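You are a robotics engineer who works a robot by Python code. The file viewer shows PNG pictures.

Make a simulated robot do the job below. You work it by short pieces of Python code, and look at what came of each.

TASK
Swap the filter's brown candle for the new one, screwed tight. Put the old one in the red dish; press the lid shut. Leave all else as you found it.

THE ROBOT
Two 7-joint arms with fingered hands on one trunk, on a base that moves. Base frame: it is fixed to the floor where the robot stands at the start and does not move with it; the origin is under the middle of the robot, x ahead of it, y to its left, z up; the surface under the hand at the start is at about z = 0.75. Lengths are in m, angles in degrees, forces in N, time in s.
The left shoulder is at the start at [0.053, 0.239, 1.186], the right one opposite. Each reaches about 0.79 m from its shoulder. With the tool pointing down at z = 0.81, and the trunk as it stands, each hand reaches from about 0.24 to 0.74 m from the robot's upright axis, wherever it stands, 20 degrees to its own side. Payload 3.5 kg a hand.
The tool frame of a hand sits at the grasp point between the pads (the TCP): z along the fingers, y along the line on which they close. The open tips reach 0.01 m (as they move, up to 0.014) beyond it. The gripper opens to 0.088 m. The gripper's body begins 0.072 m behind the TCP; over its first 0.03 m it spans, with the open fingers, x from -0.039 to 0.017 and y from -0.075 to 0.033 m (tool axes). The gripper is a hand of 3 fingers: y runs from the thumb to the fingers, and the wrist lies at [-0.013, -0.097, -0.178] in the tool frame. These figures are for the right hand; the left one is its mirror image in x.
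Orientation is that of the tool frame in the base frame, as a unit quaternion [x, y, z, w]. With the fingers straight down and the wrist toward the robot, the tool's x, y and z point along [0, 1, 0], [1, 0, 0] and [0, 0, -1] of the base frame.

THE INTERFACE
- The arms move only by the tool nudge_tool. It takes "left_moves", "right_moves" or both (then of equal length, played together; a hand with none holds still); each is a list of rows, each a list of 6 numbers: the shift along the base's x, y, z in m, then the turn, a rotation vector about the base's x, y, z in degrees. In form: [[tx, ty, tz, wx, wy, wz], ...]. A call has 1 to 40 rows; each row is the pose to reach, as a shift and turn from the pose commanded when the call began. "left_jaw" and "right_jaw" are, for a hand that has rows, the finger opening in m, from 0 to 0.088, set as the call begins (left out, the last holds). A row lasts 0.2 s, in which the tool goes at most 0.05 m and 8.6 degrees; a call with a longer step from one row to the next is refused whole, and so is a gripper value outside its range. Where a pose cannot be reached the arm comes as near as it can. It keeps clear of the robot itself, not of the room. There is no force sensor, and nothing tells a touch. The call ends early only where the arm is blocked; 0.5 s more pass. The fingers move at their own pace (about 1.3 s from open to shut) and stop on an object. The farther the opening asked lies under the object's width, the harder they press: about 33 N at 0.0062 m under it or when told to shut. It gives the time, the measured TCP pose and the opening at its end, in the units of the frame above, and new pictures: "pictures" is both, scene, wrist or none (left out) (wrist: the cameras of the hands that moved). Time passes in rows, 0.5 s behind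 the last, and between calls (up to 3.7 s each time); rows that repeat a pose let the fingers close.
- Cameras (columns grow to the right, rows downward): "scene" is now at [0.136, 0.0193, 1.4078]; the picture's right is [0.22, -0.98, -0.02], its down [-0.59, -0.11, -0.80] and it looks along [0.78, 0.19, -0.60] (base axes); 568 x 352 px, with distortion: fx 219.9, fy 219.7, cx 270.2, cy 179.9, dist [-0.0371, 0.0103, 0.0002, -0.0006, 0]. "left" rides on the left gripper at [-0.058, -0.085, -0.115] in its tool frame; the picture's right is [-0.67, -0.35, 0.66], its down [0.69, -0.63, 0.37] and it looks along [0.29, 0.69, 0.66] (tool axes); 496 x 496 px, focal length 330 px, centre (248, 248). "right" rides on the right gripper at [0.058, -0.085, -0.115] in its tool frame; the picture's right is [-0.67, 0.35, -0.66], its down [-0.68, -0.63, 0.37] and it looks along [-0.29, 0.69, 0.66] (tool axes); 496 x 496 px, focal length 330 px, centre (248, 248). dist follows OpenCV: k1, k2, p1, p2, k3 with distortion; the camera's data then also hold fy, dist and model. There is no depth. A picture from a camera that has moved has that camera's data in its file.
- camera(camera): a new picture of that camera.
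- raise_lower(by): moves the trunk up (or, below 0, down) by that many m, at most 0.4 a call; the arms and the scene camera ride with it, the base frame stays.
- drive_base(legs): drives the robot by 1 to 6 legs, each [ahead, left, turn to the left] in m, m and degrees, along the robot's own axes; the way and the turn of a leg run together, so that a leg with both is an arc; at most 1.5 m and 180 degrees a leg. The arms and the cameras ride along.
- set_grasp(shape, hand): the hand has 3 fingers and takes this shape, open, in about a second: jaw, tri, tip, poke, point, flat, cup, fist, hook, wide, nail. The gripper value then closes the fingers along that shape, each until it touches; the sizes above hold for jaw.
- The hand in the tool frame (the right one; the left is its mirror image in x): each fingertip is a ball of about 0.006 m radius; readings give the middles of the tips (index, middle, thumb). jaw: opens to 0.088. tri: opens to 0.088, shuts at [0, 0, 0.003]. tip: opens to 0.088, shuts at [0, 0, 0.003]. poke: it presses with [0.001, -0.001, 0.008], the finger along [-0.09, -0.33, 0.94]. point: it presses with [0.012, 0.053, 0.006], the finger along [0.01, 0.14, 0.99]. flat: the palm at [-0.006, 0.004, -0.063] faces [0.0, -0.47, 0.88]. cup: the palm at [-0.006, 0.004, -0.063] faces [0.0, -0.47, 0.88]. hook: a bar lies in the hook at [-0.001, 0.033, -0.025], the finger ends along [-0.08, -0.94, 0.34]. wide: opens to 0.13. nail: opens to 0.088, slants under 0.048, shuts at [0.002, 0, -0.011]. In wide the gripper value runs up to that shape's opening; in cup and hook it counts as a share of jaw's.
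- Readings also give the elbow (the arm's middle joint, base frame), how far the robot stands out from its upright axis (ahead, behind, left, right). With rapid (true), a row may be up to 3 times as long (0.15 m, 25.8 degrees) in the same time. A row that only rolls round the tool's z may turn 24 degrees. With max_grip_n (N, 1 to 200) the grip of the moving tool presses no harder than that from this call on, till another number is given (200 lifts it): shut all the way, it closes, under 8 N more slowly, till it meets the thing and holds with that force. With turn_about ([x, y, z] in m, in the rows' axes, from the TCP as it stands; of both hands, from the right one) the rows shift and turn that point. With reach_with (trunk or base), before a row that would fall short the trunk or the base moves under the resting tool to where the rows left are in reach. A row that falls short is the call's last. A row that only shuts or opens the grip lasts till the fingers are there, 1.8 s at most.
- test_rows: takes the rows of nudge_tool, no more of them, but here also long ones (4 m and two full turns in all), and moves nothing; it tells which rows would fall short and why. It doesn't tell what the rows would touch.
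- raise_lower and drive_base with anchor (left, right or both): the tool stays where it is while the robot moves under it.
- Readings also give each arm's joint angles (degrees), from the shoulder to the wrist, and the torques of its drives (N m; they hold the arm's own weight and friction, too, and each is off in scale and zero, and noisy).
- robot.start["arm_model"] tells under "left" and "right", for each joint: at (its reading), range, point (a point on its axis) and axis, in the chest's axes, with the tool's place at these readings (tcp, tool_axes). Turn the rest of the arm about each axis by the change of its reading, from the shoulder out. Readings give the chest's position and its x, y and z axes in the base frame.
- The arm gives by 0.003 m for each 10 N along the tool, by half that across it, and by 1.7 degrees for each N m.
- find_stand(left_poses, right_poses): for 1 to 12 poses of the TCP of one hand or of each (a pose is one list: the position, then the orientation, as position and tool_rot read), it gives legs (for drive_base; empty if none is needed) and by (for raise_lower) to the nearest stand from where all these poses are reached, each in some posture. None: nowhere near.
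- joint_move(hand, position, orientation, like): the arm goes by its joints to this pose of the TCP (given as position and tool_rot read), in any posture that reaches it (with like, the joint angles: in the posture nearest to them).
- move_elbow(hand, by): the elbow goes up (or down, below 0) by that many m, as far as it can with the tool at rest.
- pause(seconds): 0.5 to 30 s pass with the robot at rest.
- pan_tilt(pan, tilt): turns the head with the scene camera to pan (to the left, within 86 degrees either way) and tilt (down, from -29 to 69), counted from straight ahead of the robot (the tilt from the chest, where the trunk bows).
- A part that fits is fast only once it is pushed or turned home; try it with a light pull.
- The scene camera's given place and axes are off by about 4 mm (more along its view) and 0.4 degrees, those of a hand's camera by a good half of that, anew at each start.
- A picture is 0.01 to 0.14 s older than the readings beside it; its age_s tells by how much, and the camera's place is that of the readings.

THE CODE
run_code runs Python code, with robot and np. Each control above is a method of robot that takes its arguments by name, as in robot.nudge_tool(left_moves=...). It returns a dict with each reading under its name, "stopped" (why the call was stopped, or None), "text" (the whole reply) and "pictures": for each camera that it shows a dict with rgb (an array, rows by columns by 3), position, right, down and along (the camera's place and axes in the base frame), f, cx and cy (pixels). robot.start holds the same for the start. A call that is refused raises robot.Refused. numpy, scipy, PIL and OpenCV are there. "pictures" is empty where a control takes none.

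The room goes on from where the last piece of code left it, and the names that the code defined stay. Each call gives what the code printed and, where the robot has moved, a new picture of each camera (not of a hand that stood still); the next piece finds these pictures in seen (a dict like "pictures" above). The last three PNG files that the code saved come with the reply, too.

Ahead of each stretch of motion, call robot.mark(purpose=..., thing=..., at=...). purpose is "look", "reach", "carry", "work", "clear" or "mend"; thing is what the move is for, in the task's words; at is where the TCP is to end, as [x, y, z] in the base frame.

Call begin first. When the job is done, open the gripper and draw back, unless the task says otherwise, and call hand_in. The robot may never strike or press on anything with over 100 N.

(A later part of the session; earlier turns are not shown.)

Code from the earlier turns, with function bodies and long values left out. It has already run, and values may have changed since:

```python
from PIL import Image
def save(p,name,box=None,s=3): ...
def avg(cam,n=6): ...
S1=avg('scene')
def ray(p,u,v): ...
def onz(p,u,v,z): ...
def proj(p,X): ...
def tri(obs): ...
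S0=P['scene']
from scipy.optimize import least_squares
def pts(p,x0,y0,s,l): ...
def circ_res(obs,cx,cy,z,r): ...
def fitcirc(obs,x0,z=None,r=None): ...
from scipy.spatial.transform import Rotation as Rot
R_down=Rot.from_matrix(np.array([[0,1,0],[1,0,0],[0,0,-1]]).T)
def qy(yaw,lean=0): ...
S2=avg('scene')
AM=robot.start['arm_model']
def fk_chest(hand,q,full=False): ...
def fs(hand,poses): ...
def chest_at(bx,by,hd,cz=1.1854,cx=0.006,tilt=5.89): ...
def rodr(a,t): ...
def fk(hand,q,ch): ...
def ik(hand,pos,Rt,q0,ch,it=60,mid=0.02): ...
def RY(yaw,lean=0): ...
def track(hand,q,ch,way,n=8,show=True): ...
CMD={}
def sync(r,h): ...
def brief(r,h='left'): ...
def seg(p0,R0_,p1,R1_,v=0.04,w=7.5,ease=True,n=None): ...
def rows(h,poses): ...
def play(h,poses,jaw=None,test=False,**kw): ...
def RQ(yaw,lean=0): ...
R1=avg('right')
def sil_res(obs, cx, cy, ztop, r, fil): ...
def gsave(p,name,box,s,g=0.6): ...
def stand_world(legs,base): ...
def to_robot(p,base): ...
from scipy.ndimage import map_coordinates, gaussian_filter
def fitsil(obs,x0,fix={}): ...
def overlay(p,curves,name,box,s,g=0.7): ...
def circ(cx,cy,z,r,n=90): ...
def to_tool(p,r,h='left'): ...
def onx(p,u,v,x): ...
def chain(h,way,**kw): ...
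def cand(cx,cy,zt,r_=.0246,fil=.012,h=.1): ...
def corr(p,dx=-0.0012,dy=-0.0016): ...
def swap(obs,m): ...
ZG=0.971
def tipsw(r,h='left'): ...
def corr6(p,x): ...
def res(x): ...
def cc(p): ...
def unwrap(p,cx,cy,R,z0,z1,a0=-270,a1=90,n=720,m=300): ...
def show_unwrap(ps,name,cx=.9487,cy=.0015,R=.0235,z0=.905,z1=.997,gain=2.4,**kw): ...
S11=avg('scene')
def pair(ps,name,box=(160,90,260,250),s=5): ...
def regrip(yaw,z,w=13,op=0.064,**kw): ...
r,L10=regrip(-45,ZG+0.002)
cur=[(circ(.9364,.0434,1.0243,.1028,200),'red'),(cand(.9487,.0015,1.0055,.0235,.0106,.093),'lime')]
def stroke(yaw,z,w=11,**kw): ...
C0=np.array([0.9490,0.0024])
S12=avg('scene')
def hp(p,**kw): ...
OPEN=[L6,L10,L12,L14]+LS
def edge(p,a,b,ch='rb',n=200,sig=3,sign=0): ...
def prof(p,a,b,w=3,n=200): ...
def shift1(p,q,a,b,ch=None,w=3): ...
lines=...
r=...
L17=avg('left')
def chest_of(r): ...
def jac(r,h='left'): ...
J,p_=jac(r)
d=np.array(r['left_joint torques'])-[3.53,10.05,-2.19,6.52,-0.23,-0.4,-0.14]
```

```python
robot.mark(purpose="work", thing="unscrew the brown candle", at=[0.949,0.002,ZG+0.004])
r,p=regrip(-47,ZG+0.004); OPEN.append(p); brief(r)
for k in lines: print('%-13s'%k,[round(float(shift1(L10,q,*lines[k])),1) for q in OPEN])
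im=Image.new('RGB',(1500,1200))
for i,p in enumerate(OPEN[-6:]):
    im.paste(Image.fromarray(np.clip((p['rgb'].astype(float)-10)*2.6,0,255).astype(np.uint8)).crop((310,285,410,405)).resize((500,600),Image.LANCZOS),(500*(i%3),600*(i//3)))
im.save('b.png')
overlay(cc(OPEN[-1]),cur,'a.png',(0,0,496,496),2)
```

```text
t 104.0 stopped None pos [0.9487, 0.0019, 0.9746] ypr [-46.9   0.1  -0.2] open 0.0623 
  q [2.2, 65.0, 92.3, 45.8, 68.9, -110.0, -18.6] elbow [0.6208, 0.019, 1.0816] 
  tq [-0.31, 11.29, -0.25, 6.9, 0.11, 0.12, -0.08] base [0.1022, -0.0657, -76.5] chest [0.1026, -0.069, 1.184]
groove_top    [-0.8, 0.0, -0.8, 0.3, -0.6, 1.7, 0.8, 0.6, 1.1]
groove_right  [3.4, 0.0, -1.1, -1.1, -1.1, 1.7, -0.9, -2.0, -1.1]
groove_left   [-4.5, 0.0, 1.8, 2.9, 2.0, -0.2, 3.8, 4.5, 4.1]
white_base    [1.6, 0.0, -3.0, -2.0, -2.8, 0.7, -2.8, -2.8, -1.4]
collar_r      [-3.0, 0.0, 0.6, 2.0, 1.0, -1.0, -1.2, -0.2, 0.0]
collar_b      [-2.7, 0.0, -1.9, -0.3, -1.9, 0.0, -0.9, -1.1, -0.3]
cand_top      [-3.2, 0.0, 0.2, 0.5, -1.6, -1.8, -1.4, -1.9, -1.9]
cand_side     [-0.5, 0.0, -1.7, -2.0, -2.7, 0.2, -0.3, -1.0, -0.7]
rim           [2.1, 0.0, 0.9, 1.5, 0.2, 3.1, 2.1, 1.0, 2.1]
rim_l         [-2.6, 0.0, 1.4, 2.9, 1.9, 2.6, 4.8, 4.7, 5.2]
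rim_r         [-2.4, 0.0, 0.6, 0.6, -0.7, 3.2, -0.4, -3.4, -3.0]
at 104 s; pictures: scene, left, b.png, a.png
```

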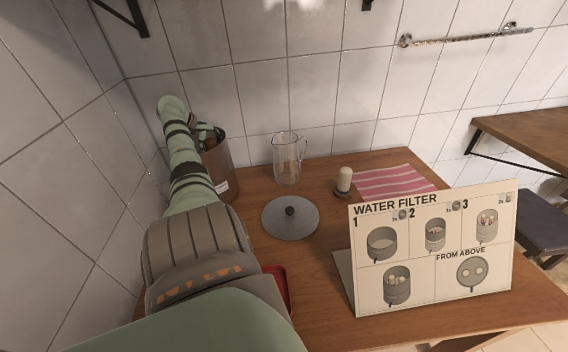

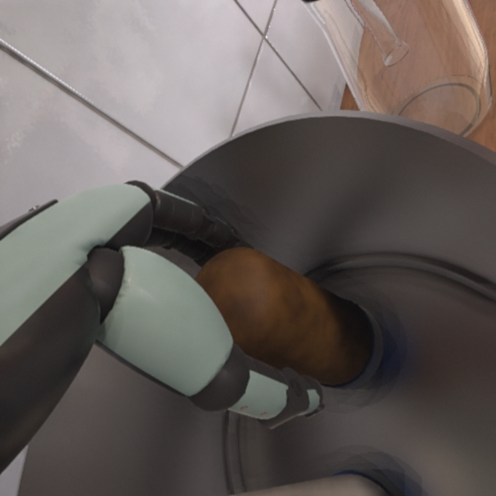

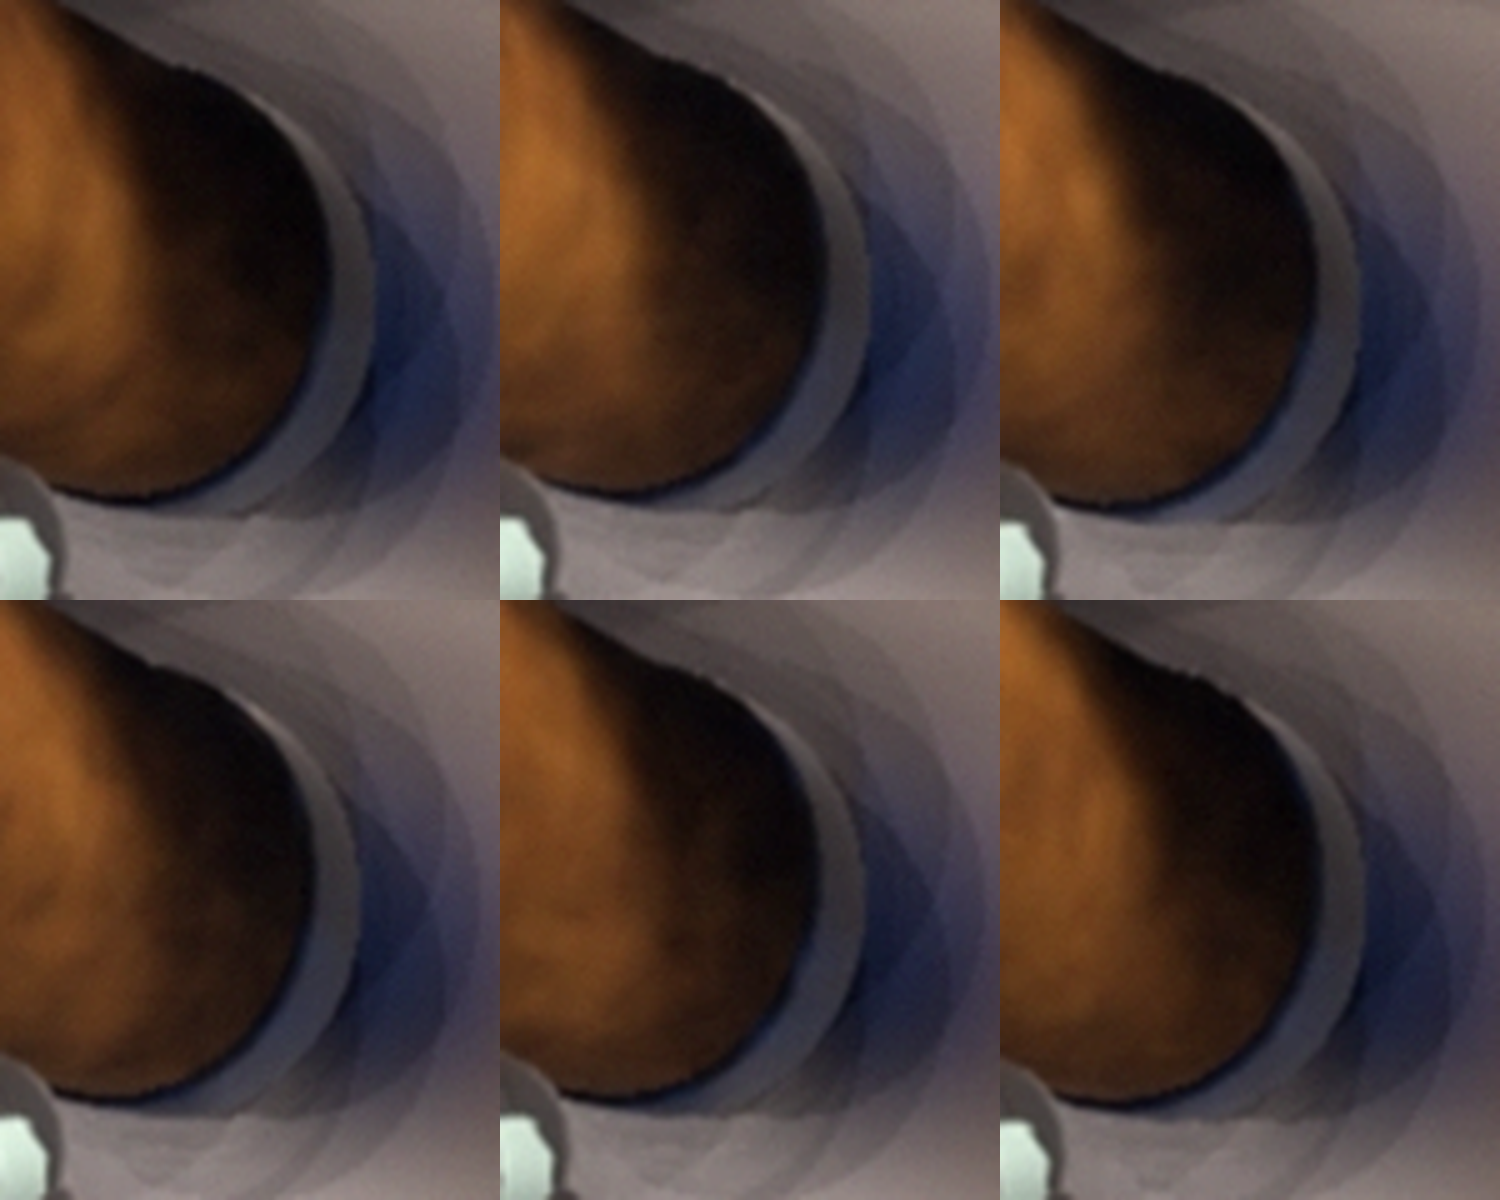

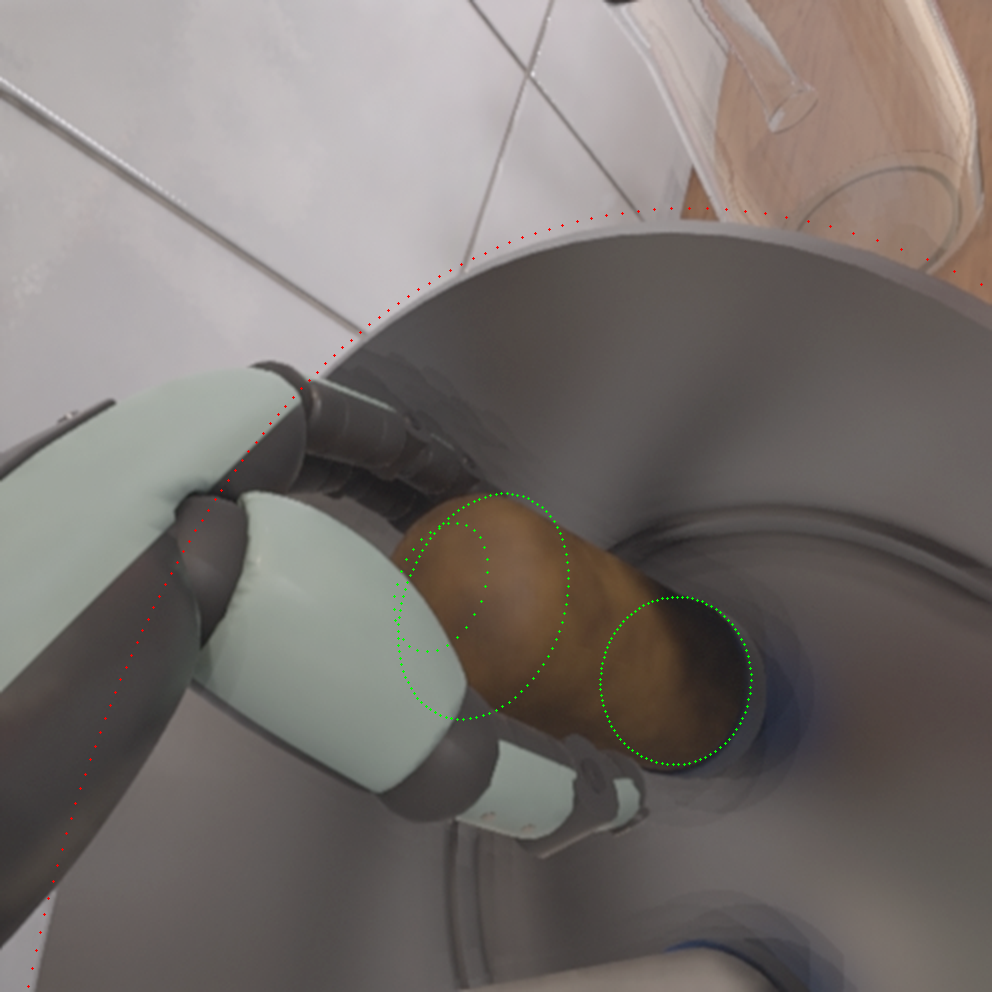

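```python
robot.mark(purpose="work", thing="unscrew the brown candle", at=[0.949,0.002,ZG+0.015])
r=stroke(-15,ZG+0.004); brief(r); La=avg('left',3); Sa=avg('scene',3)
r=play('left',seg(*CMD['left'],np.r_[C0,ZG+0.015],RQ(-15),n=3)); brief(r); Lb=avg('left',3); Sb=avg('scene',3)
im=Image.new('RGB',(1488,744))
for i,p in enumerate((La,Lb)): im.paste(Image.fromarray((255*(p['rgb']/255.)**.7).astype(np.uint8)).resize((744,744),Image.LANCZOS),(744*i,0))
im.save('a.png'); pair([Sa,Sb],'b.png',s=6)
```

```text
t 106.0 stopped None pos [0.9496, 0.0036, 0.9761] ypr [-14.9   0.    0. ] open 0.0327 
  q [4.4, 54.7, 86.4, 67.1, 51.5, -104.9, 14.2] elbow [0.5993, 0.0051, 1.0328] 
  tq [1.12, 9.83, -0.61, 6.62, 0.23, 0.0, -0.05] base [0.1022, -0.0657, -76.4] chest [0.1028, -0.069, 1.184]
t 107.0 stopped None pos [0.9501, 0.0038, 0.9818] ypr [-15.1  -0.1  -0.1] open 0.0315 
  q [4.6, 55.3, 86.7, 67.6, 52.0, -106.3, 14.7] elbow [0.6048, 0.0066, 1.0352] 
  tq [1.39, 15.77, 0.33, 12.19, 0.59, 1.09, 0.0] base [0.1022, -0.0657, -76.5] chest [0.1053, -0.0673, 1.1858]
at 107 s; pictures: scene, left, a.png, b.png
```

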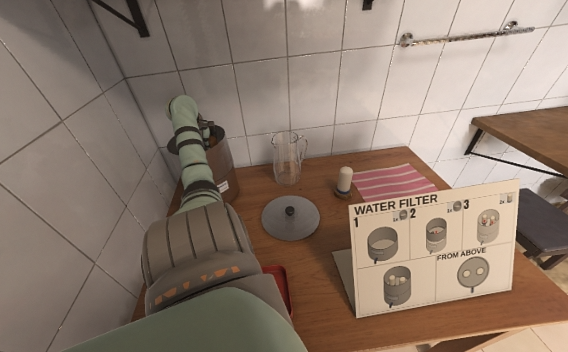

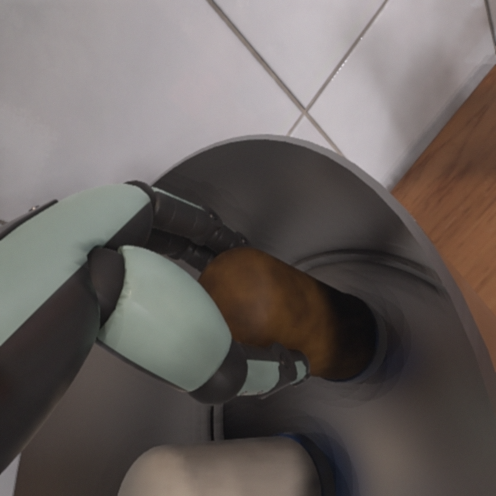

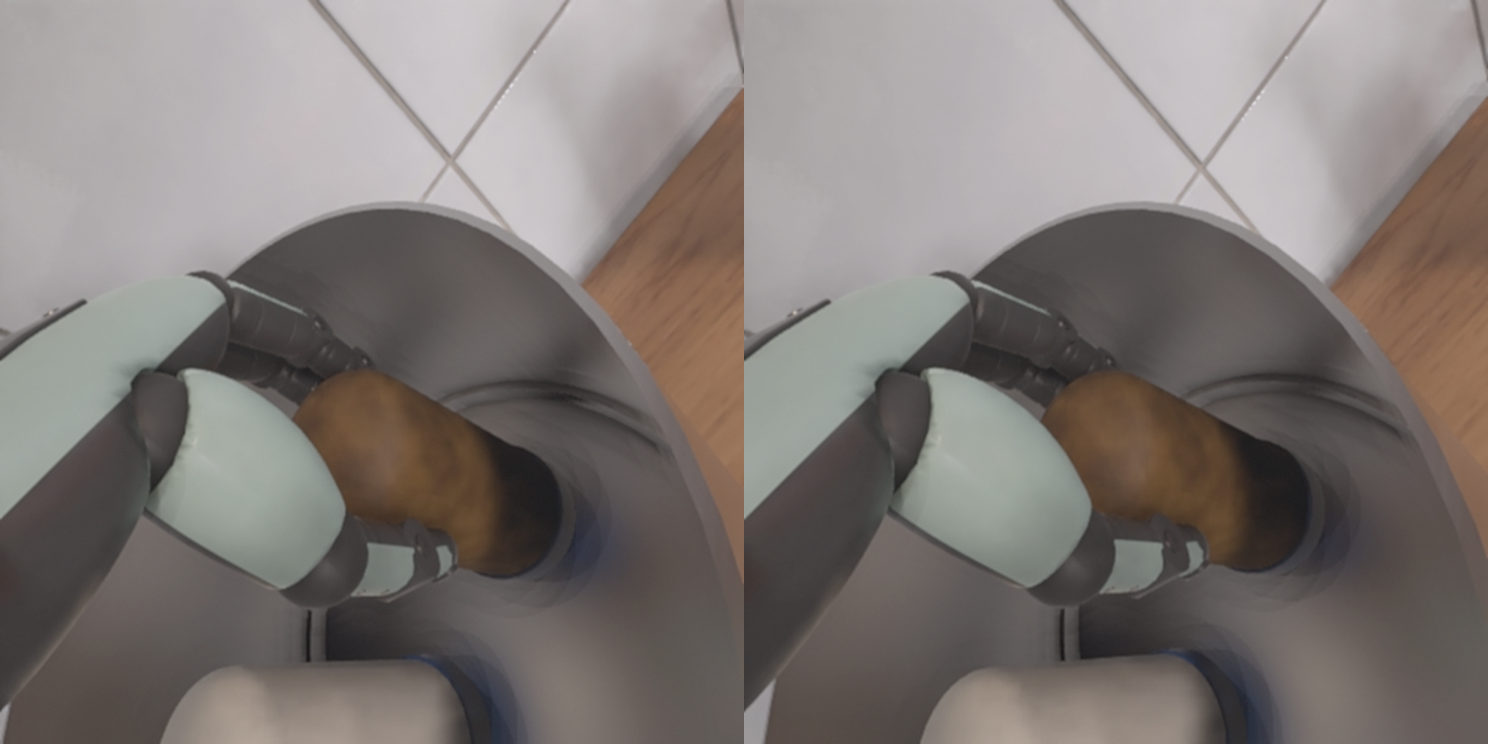

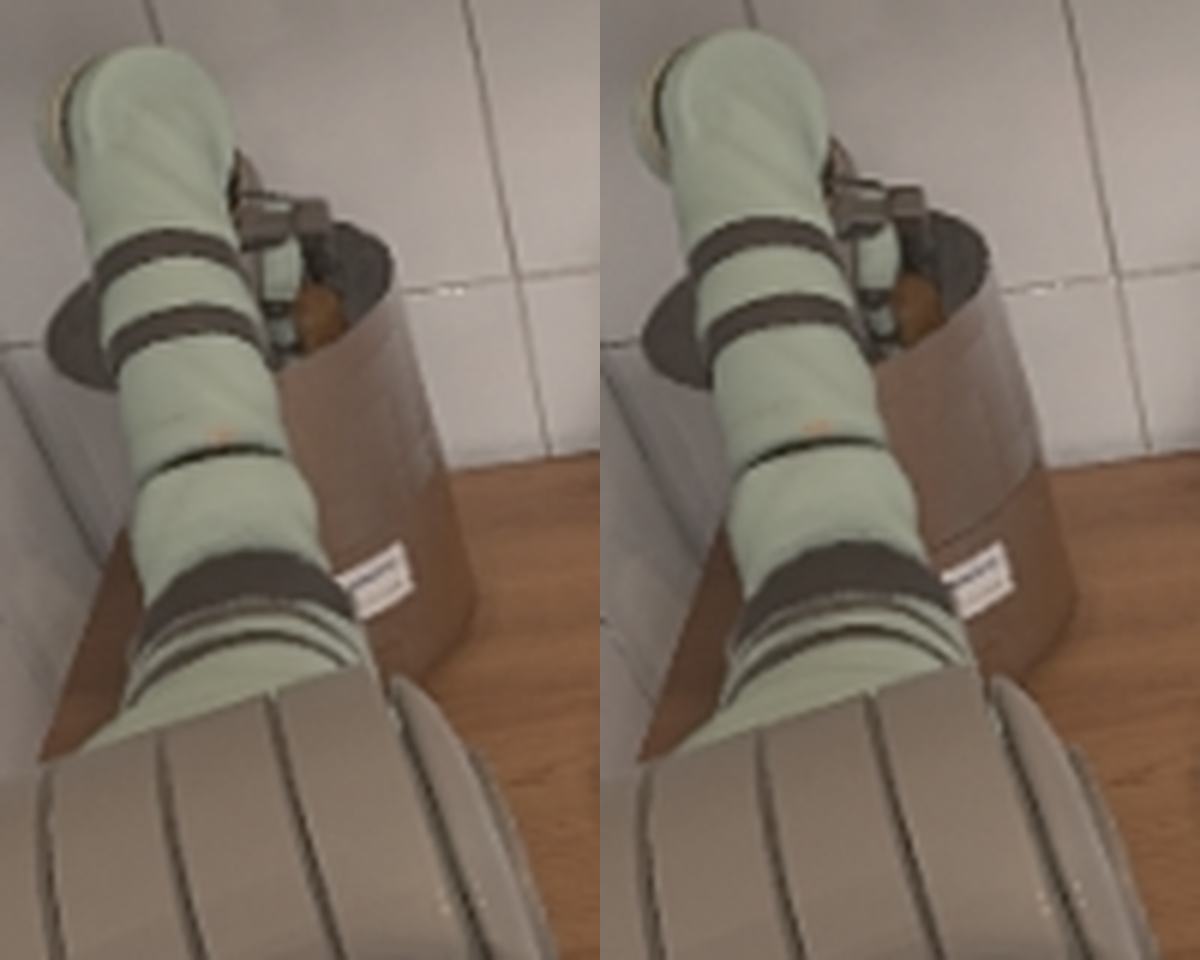

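```python
robot.mark(purpose="work", thing="unscrew the brown candle", at=[0.949,0.002,ZG+0.005])
C0=np.array([0.9490,0.0028])
ps=seg(*CMD['left'],np.r_[C0,ZG+0.0045],RQ(-12),n=2); ps+=seg(*ps[-1],np.r_[C0,ZG+0.005],RQ(66),w=11)
r=play('left',ps); brief(r)
for i in range(2):
    r,p=regrip(-49,ZG+0.005); OPEN.append(p)
    ps=[CMD['left']]+seg(*CMD['left'],np.r_[C0,ZG+0.006],RQ(66),w=11)+[(np.r_[C0,ZG+0.0105],RQ(66))]
    r=play('left',ps,jaw=0.0); brief(r)
    tq=r['left_joint torques']
    if tq[3]<9.0 and tq[1]<12: print('free?'); break
L18=avg('left')
for k in('cand_top','rim_l'): print(k,[round(float(shift1(L10,q,*lines[k])),1) for q in OPEN])
overlay(cc(OPEN[-1]),cur,'a.png',(0,0,496,496),2)
overlay(cc(L18),cur,'b.png',(0,0,496,496),2)
```

```text
t 109.8 stopped None pos [0.9484, 0.0032, 0.9775] ypr [66.3  0.1  0.1] open 0.0314 
  q [27.6, 58.9, 76.9, 52.4, -3.7, -116.3, 94.3] elbow [0.6229, -0.0812, 1.0685] 
  tq [2.94, 11.17, -2.33, 7.08, -0.66, -0.01, -0.07] base [0.1022, -0.0657, -76.5] chest [0.1019, -0.0693, 1.1854]
t 118.7 stopped None pos [0.9496, 0.0044, 0.9786] ypr [66.2 -0.1  0.1] open 0.0323 
  q [27.4, 58.8, 76.5, 53.1, -3.3, -116.8, 94.3] elbow [0.624, -0.0842, 1.0695] 
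  tq [2.82, 13.04, -2.59, 10.19, -0.91, -0.43, -0.11] base [0.1022, -0.0657, -76.5] chest [0.1052, -0.069, 1.1849]
t 127.3 stopped None pos [0.9473, 0.0031, 0.9814] ypr [65.9  0.   0. ] open 0.0318 
  q [27.3, 58.7, 76.5, 53.5, -3.1, -116.8, 94.0] elbow [0.6255, -0.087, 1.0645] 
  tq [3.06, 11.51, -2.08, 7.83, -0.37, -0.15, -0.13] base [0.1022, -0.0657, -76.5] chest [0.1035, -0.0691, 1.1868]
free?
cand_top [-3.2, 0.0, 0.2, 0.5, -1.6, -1.8, -1.4, -1.9, -1.9, -5.1, -3.2]
rim_l [-2.6, 0.0, 1.4, 2.9, 1.9, 2.6, 4.8, 4.7, 5.2, 4.0, 6.7]
at 127 s; pictures: scene, left, a.png, b.png
```

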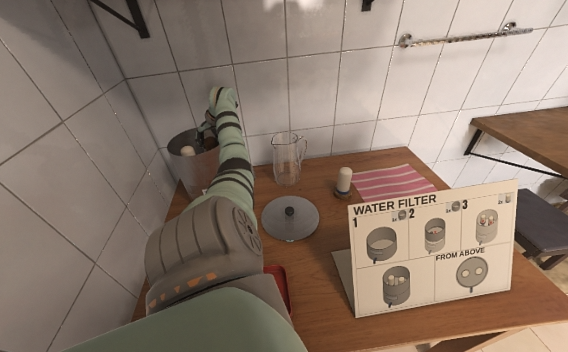

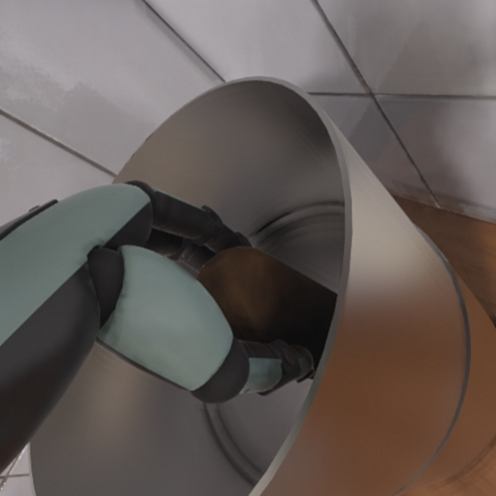

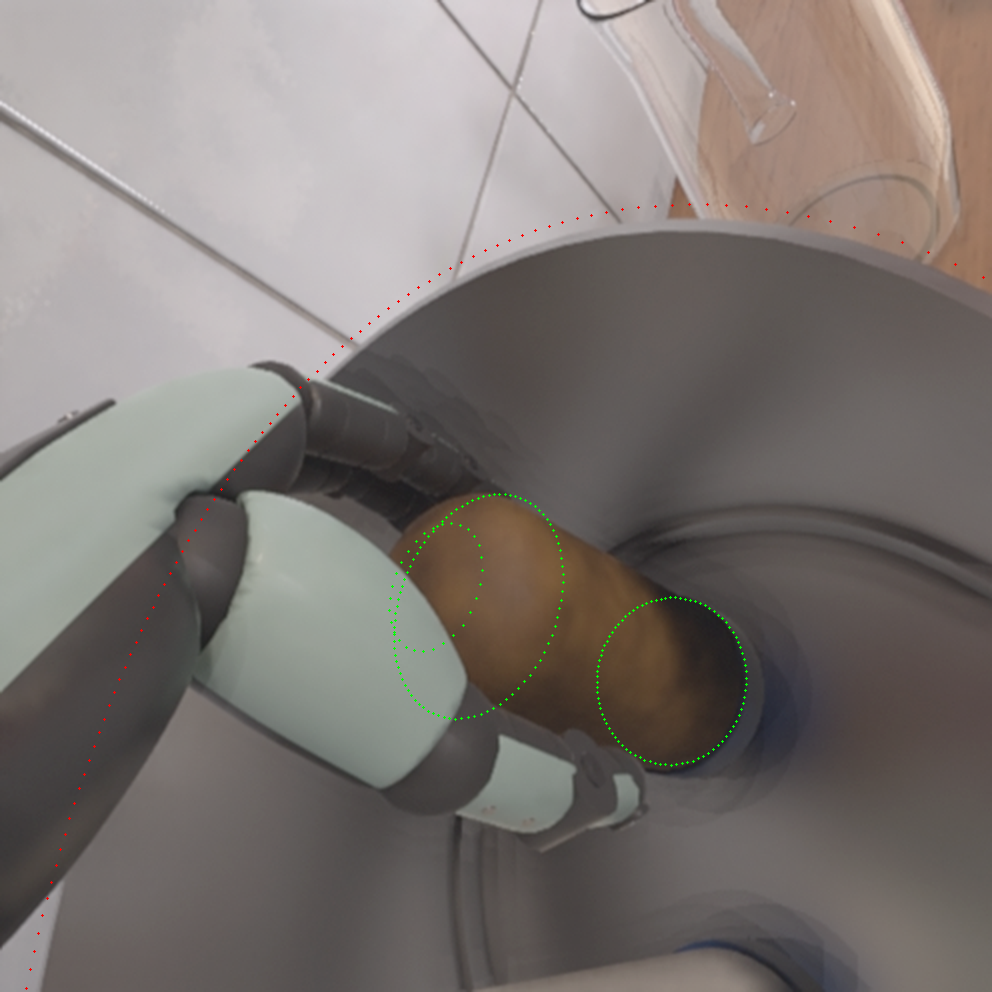

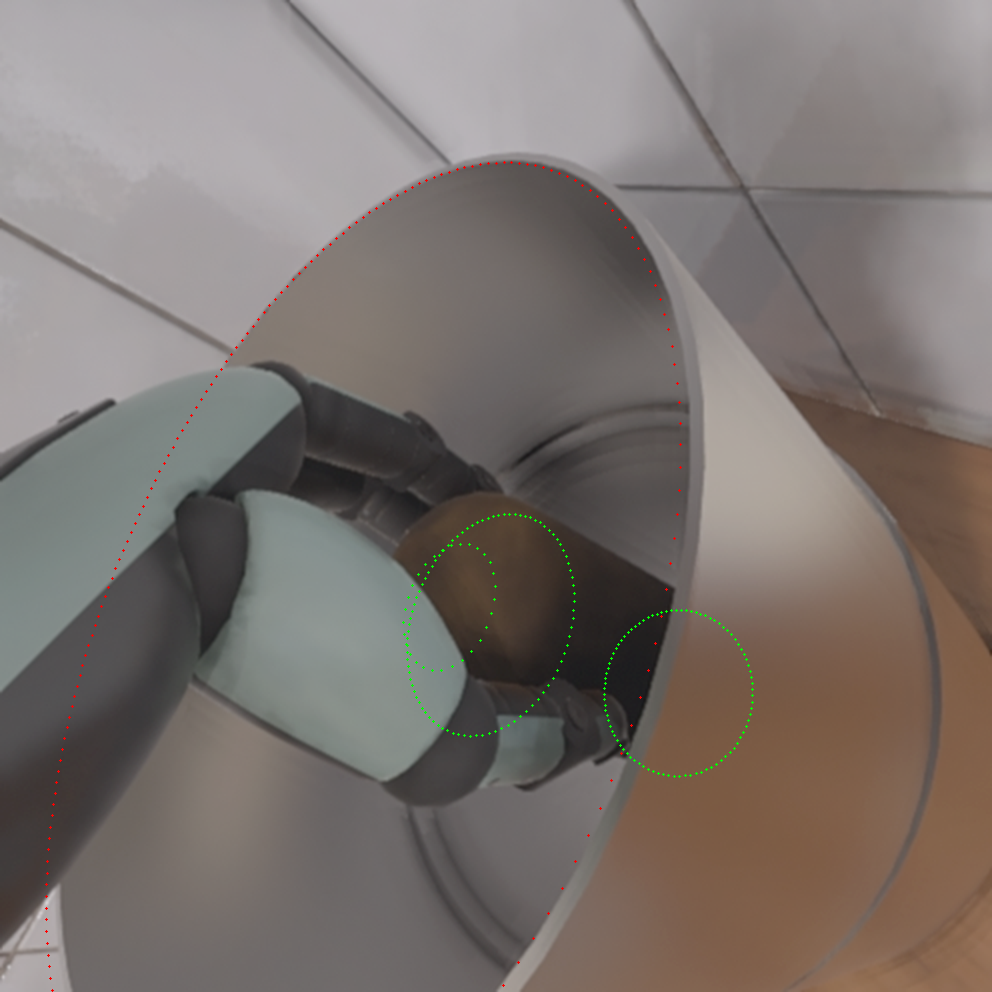

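```python
robot.mark(purpose="carry", thing="the old brown candle", at=[0.949,0.003,1.145])
r=play('left',seg(*CMD['left'],np.r_[C0,ZG+0.035],RQ(66),v=0.01)); brief(r)
L19=avg('left',3)
tq=r['left_joint torques']
if tq[3]<9.5:
    ps=seg(*CMD['left'],np.r_[C0,1.145],RQ(-5),w=7.5)
    print(play('left',ps,test=True))
    r=play('left',ps); brief(r); r20=r
    L20=avg('left'); S20=avg('scene')
    gsave(L20,'a.png',(180,200,496,496),4,0.7)
    save(S20,'b.png',(130,20,330,220),6)
```

```text
t 128.3 stopped None pos [0.9492, 0.0032, 1.0061] ypr [65.9  0.   0. ] open 0.0294 
  q [29.5, 61.1, 76.4, 53.5, -3.6, -119.2, 93.1] elbow [0.632, -0.0898, 1.0803] 
  tq [3.39, 10.94, -2.31, 7.51, -0.4, -0.12, -0.11] base [0.1022, -0.0657, -76.5] chest [0.1035, -0.0691, 1.1868]
every row is in reach
t 131.4 stopped None pos [0.9472, 0.0025, 1.1461] ypr [-5.1  0.1  0.1] open 0.0291 
  q [24.1, 74.8, 86.8, 62.5, 39.9, -127.1, 27.3] elbow [0.6442, -0.0439, 1.1375] 
  tq [1.96, 11.24, -2.57, 6.77, 0.01, 0.21, -0.08] base [0.1022, -0.0657, -76.5] chest [0.1034, -0.0687, 1.1861]
at 131 s; pictures: scene, left, a.png, b.png
```

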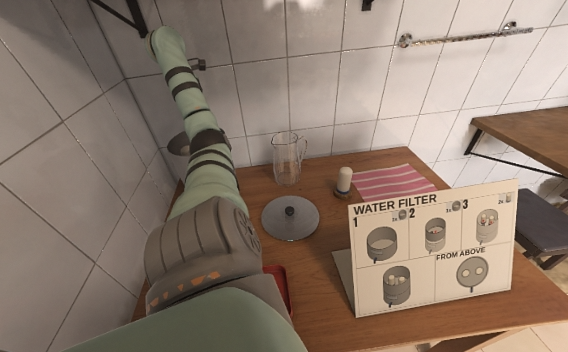

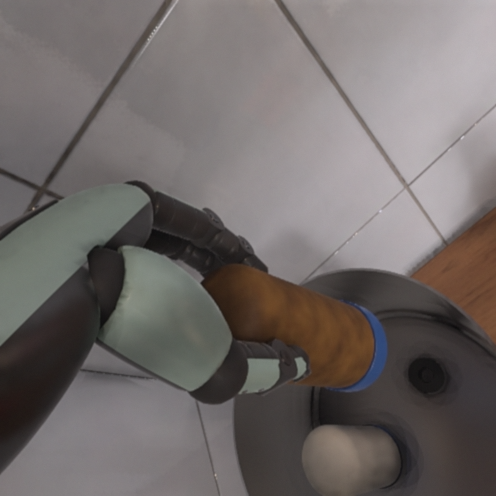

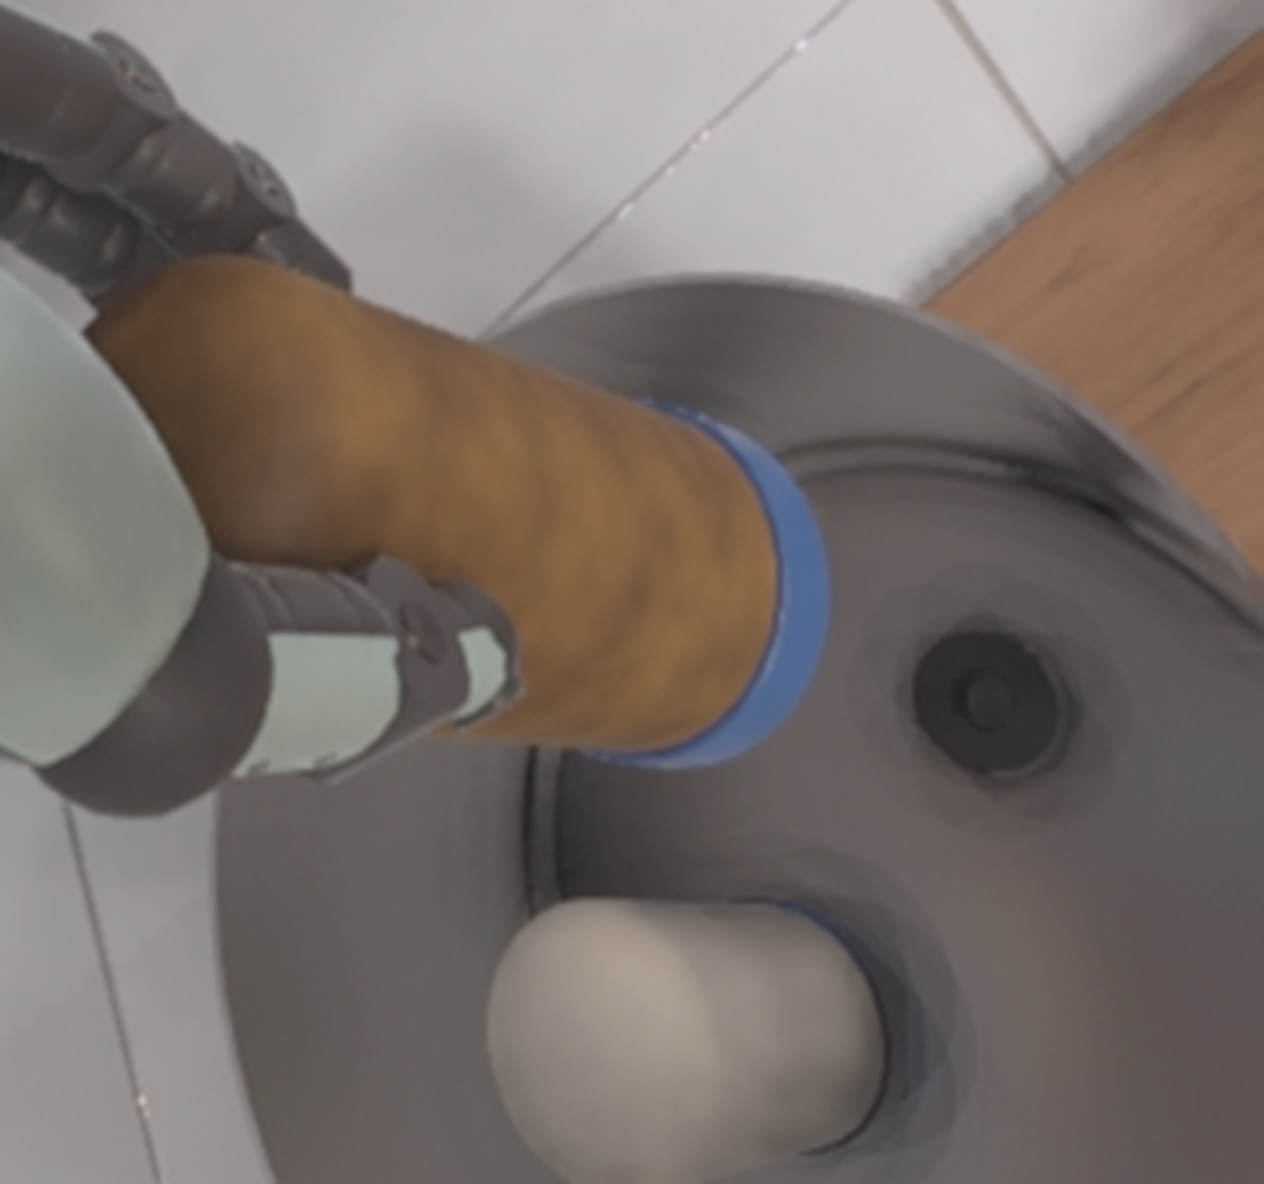

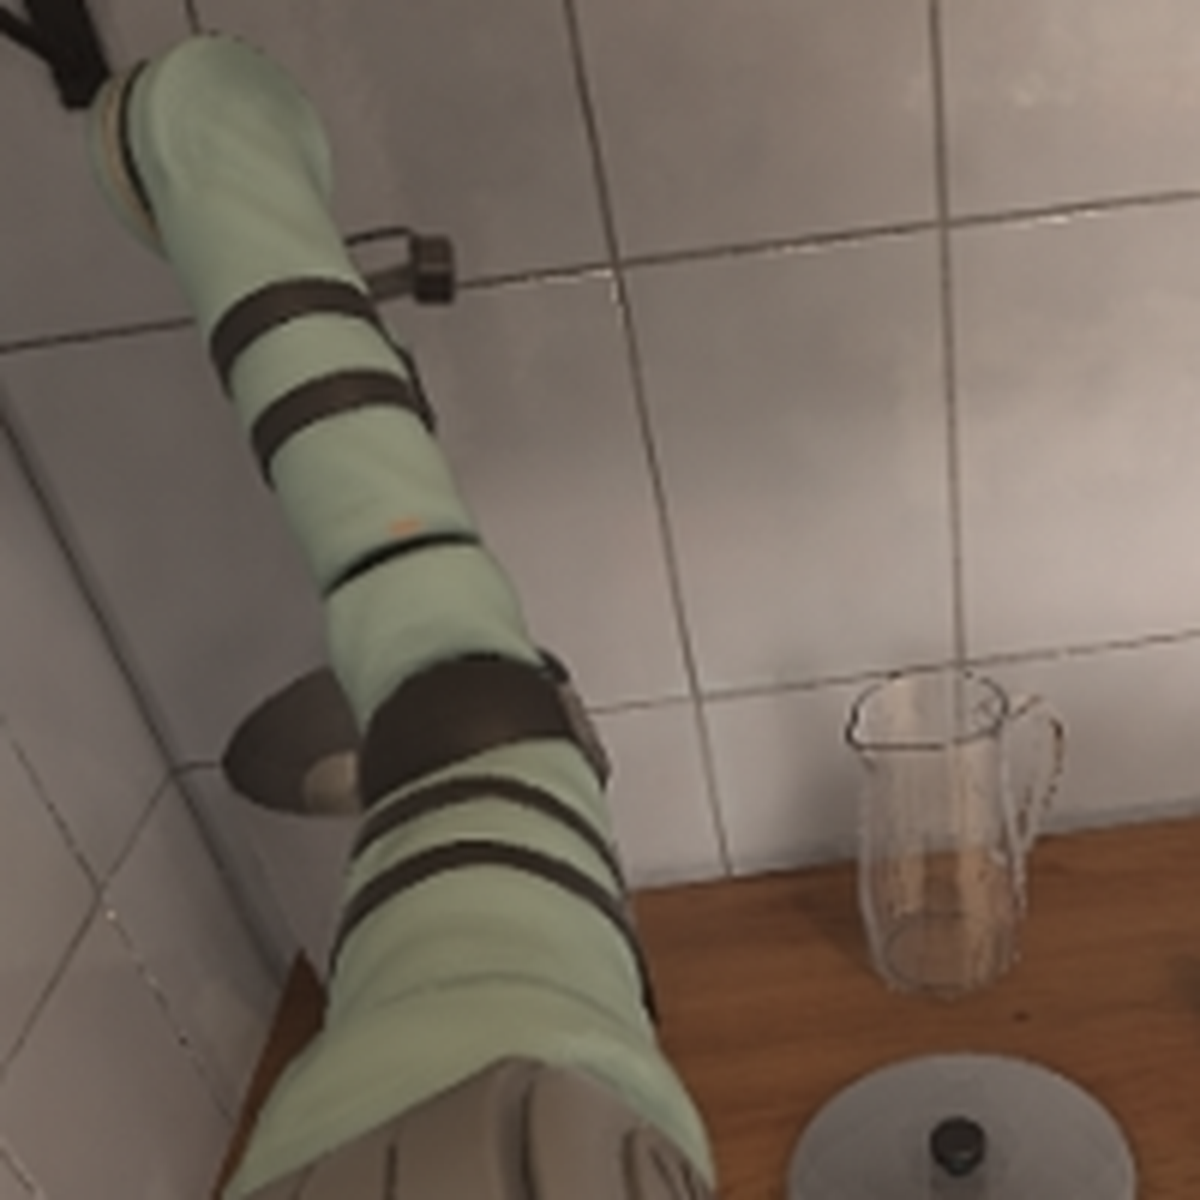

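```python
print(r['left_fingertips'])
def sil_res_gen(obs,top,axis,r_,fil):
    out=[]; axis=np.array(axis)/np.linalg.norm(axis)   # axis points from the top to the foot
    for p,u,v in obs:
        o,d=ray(p,u,v); t=np.linspace(-0.12,0.12,1200)+np.dot(top+0.04*axis-o,d)
        X=o+t[:,None]*d-top; s=X@axis; a=np.linalg.norm(X-s[:,None]*axis,axis=1)-(r_-fil); b=fil-s
        out.append((np.minimum(np.maximum(a,b),0)+np.hypot(np.maximum(a,0),np.maximum(b,0))-fil).min()*1000)
    return np.array(out)
def ring_res(obs,c,axis,r_):
    axis=np.array(axis)/np.linalg.norm(axis); out=[]
    for p,u,v in obs:
        o,d=ray(p,u,v); X=o+d*np.dot(c-o,axis)/np.dot(d,axis); out.append((np.linalg.norm(X-c)-r_)*1000*abs(np.dot(d,axis))**.5)
    return np.array(out)
def fit_inhand(sil,ring,R=.0235,fil=.0106,Lc=.095,Rc=.0247,freeL=False):
    def f(x):
        ax=np.array([x[3],x[4],1.]); ax/=np.linalg.norm(ax); L=x[5] if freeL else Lc
        return np.r_[sil_res_gen(sil,x[:3],ax,R,fil),ring_res(ring,x[:3]+L*ax,ax,R)]
    s=least_squares(f,[0,0,-.03,0,0,Lc],x_scale=[.01,.01,.01,.1,.1,.01],jac='3-point'); x=s.x
    ax=np.array([x[3],x[4],1.]); ax/=np.linalg.norm(ax); L=x[5] if freeL else Lc
    print('top',np.round(x[:3],4),'tilt deg',np.round(np.degrees(x[3:5]),1),'L',round(L,4),'collar',np.round(x[:3]+L*ax,4),'res',np.round(s.fun,1)); return x[:3],ax
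T20=to_tool(cc(L20),r20)
s_=pts(T20,180,200,4,[(88,328),(130,288),(180,260),(230,254),(300,272),(400,308),(500,346),(620,392),(450,735),(560,746)])
g_=pts(T20,180,200,4,[(690,422),(740,466),(770,525),(778,590),(763,660),(720,720),(660,748)])
top20,ax20=fit_inhand(s_,g_,freeL=True)
boss=pts(cc(L20),180,200,4,[(912,695),(935,650),(985,630),(1035,650),(1059,700),(1045,750),(995,774),(940,752)])
for z in (.895,.9,.905): print(fitcirc(boss,[.949,.003,z,.017],z=z))
hole=pts(cc(L20),180,200,4,[(952,695),(962,672),(985,665),(1008,678),(1016,702),(1005,726),(983,733),(960,720)])
print(fitcirc(hole,[.949,.003,.9,.007],z=.9))
rim20=pts(cc(L20),180,200,4,[(500,328),(600,285),(720,272),(850,286),(980,335),(1110,420),(1230,540),(215,880),(228,1020),(270,1170)])
print(fitcirc(rim20,[.937,.044,1.024,.1028],r=.1028))
```

```text
[[-0.0059, 0.022, 0.0027], [0.0098, 0.0264, 0.0034], [-0.0015, -0.0257, 0.0033]]
top [ 0.0078  0.0008 -0.0266] tilt deg [-5.6 -0.7] L 0.0889 collar [-0.0008 -0.0002  0.0618] res [ 0.1 -0.1  0.1 -0.1 -0.1  0.1  0.2  0.2 -0.1  0.  -0.1 -0.2 -0.1 -0.
  0.1  0.2 -0.1]
(array([0.9532, 0.0041, 0.895 , 0.0161]), array([ 0.4, -1.1,  0.2,  0.9, -0.1, -0.6,  0.1,  0.5]))
(array([0.952 , 0.0033, 0.9   , 0.0158]), array([ 0.4, -1.1,  0.2,  0.9, -0.1, -0.6,  0.1,  0.5]))
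(array([0.9507, 0.0026, 0.905 , 0.0156]), array([ 0.4, -1.1,  0.2,  0.9, -0.1, -0.6,  0.1,  0.5]))
(array([0.9524, 0.0032, 0.9   , 0.0073]), array([-0.4, -0.2,  0.4,  0.3, -0.4, -0.3,  0.4,  0.3]))
(array([0.9386, 0.0437, 1.0253, 0.1028]), array([-0.4,  0.4, -0.2,  0.2,  0. , -0.1,  0. ,  0.1,  0.2, -0.2]))
at 131 s; pictures: none, as the robot has not moved
```

```python
ch=chest_of(r20); q20=np.array(r20['left_joint angles'])
def Rlay(yaw,roll): # hand rolled about its y axis, so the candle's foot swings to the right
    return Rot.from_euler('z',yaw,degrees=True)*Rot.from_euler('x',-roll,degrees=True)*R_down
print(np.round(Rlay(0,65).as_matrix(),2))
rng=np.random.default_rng(0); rg=np.array(AM['left']['range'])
for yaw in (-40,-20,0,20,40):
    Rt=Rlay(yaw,65); d=Rt.apply([0,0,1]); d[2]=0; d/=np.linalg.norm(d)
    pos=np.array([0.47,-0.063,0.805])-0.025*d
    print('yaw',yaw,np.round(pos,3))
    track('left',q20,ch,[('back',[.80,-.04,1.15],Rlay(-5,10).as_matrix()),('mid',[.64,-.05,1.0],Rlay(yaw/2,45).as_matrix()),('above',pos+[0.02,0,.07],Rt.as_matrix()),('end',pos,Rt.as_matrix())],n=10)
    ps=[(np.array([.80,-.04,1.15]),Rlay(-5,10)),(np.array([.64,-.05,1.0]),Rlay(yaw/2,45)),(pos+[0.02,0,.07],Rt),(pos,Rt)]
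    print(play('left',ps,test=True))
for n,o in dict(a=[(S0,1103/3,995/3),(S1,705/3,690/3),(S2,1043/3,445/3)],b=[(S0,1100/3,825/3),(S1,652/3,568/3),(S2,1072/3,310/3)]).items(): print(tri(o))
```

```text
[[ 0.    1.    0.  ]
 [ 0.42  0.   -0.91]
 [-0.91  0.   -0.42]]
yaw -40 [ 0.486 -0.044  0.805]
  back       err 0.0001 [  68   57   88  108   25 -162   21] elbow [ 0.61 -0.21  1.16] wrist [0.71 0.01 1.32]
  mid        err 0.0000 [  90   77  129  126   -2 -162  -37] elbow [ 0.64 -0.14  1.25] wrist [0.6  0.11 1.12]
  above      err 0.0001 [120 130 138 106 -94 -92 -94] elbow [0.59 0.1  1.22] wrist [0.54 0.15 0.94]
  end        err 0.0000 [138 142 124  94 -96 -88 -96] elbow [0.57 0.12 1.15] wrist [0.52 0.15 0.87]
every row is in reach
yaw -20 [ 0.479 -0.04   0.805]
  back       err 0.0001 [  68   57   88  108   25 -162   21] elbow [ 0.61 -0.21  1.16] wrist [0.71 0.01 1.32]
  mid        err 0.0000 [  90   76  129  132    5 -162  -33] elbow [ 0.63 -0.15  1.25] wrist [0.57 0.1  1.12]
  above      err 0.0000 [ 119  137  134  114  -77  -98 -101] elbow [0.57 0.13 1.2 ] wrist [0.46 0.15 0.94]
  end        err 0.0006 [ 144  145  110  100  -68 -103 -100] elbow [0.57 0.11 1.13] wrist [0.45 0.15 0.87]
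every row is in reach
yaw 0 [ 0.47  -0.038  0.805]
  back       err 0.0001 [  68   57   88  108   25 -162   21] elbow [ 0.61 -0.21  1.16] wrist [0.71 0.01 1.32]
  mid        err 0.0002 [  89   74  130  138   14 -162  -28] elbow [ 0.63 -0.16  1.24] wrist [0.54 0.08 1.12]
  above      err 0.0000 [ 120  145  130  121  -61 -107 -105] elbow [0.55 0.15 1.18] wrist [0.39 0.13 0.94]
  end        err 0.0467 [ 152  145   99  106  -38 -125  -94] elbow [0.57 0.1  1.12] wrist [0.41 0.14 0.88]
left hand would fall short: row 4 (row 4: joint 2 at its end (1 is at the shoulder); short by 0.021 m and 0.0 degrees; another posture of the arm reaches the last pose; with reach_with the robot looks for a place from which the rows are in reach)
yaw 20 [ 0.461 -0.04   0.805]
  back       err 0.0001 [  68   57   88  108   25 -162   21] elbow [ 0.61 -0.21  1.16] wrist [0.71 0.01 1.32]
  mid        err 0.0084 [ 103   78  125  142   -1 -138  -48] elbow [ 0.63 -0.14  1.28] wrist [0.53 0.07 1.12]
  above      err 0.0237 [ 142  145  108  127  -20 -144  -88] elbow [0.56 0.12 1.13] wrist [0.35 0.09 0.94]
  end        err 0.1081 [ 154  145   99  113   -8 -149  -81] elbow [0.57 0.09 1.11] wrist [0.39 0.1  0.89]
left hand would fall short: row 4 (row 4: joint 2, 6 at its end (1 is at the shoulder); short by 0.072 m and 0.0 degrees; another posture of the arm reaches the last pose; with reach_with the robot looks for a place from which the rows are in reach)
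yaw 40 [ 0.454 -0.044  0.805]
  back       err 0.0001 [  68   57   88  108   25 -162   21] elbow [ 0.61 -0.21  1.16] wrist [0.71 0.01 1.32]
  mid        err 0.0465 [ 115   79  121  142   -1 -126  -57] elbow [ 0.62 -0.13  1.31] wrist [0.53 0.05 1.11]
  above      err 0.1054 [ 139  145  119  133    3 -162  -80] elbow [0.56 0.12 1.14] wrist [0.36 0.04 0.95]
  end        err 0.1817 [ 147  145  115  120    8 -162  -77] elbow [0.57 0.1  1.12] wrist [0.39 0.05 0.9 ]
left hand would fall short: row 2, 3, 4 (row 2: joint 4 at its end (1 is at the shoulder); short by 0.049 m and 10.0 degrees; another posture of the arm reaches the last pose; with reach_with the robot looks for a place from which the rows are in reach)
(array([ 0.34779113, -0.13583332,  0.85158759]), [array([-1.5,  2.9]), array([-0.9, -2.6]), array([0.7, 0.5])])
(array([ 0.51862054, -0.16532122,  0.80372678]), [array([-0.7,  1.4]), array([-0.5, -1.7]), array([0.1, 0.4])])
at 131 s; pictures: scene
```

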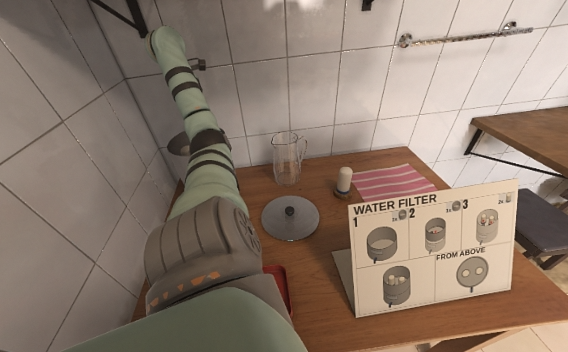

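```python
def sols(pos,Rt,n=25,ch=ch):
    out=[]
    for k in range(n):
        q0=rng.uniform(rg[:,0]*.7,rg[:,1]*.7); q0[3]=100;q0[1]=abs(q0[1])*.5
        q,e,pp=ik('left',pos,Rt.as_matrix(),q0,ch,it=80,mid=0.0)
        if e<1e-3: out.append((np.round(q).astype(int),np.round(pp[3],2),np.round(pp[5],2)))
    return sorted(out,key=lambda s:s[0][0])
for yaw,roll in ((-30,65),(0,65),(25,65)):
    Rt=Rlay(yaw,roll); d=Rt.apply([0,0,1]); d[2]=0; d/=np.linalg.norm(d)
    pos=np.array([0.47,-0.063,0.805])-0.025*d
    print('yaw',yaw)
    for s_ in sols(pos,Rt,30):
        if s_[0][5]<0: print('  ',*s_)
```

```text
yaw -30
   [-54  -9  41 106 140 -76 -12] [0.23 0.18 1.01] [0.48 0.15 0.87]
   [-50 -12  46 106 137 -81  -8] [0.22 0.16 0.99] [0.48 0.15 0.87]
   [ -46   75  -54  107  -85  -87 -105] [0.58 0.15 1.14] [0.48 0.15 0.87]
   [-39 -20  63 107 134 -98   3] [0.21 0.11 0.96] [0.48 0.15 0.87]
   [ -26   79  -80  107  -70 -103 -102] [0.6  0.1  1.12] [0.48 0.15 0.87]
   [ -25   80  -82  107  -69 -104 -102] [0.61 0.1  1.12] [0.48 0.15 0.87]
   [   2  -20  117  107  153 -162   47] [ 0.26 -0.03  0.89] [0.48 0.15 0.87]
   [   2  -20  117  107  153 -162   47] [ 0.26 -0.03  0.89] [0.48 0.15 0.87]
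   [   2  -20  117  107  153 -162   47] [ 0.26 -0.03  0.89] [0.48 0.15 0.87]
yaw 0
   [  -6   66 -109  116   -3 -160  -70] [0.59 0.06 1.04] [0.37 0.13 0.87]
yaw 25
   [ -55   40  -43  120  -53 -104 -123] [0.43 0.23 1.07] [0.3  0.07 0.87]
   [ -31   55  -72  121  -11 -148  -89] [0.52 0.15 1.03] [0.3  0.07 0.87]
   [ -25   56  -79  121    4 -162  -75] [0.54 0.13 1.02] [0.3  0.07 0.87]
at 131 s; pictures: none, as the robot has not moved
```

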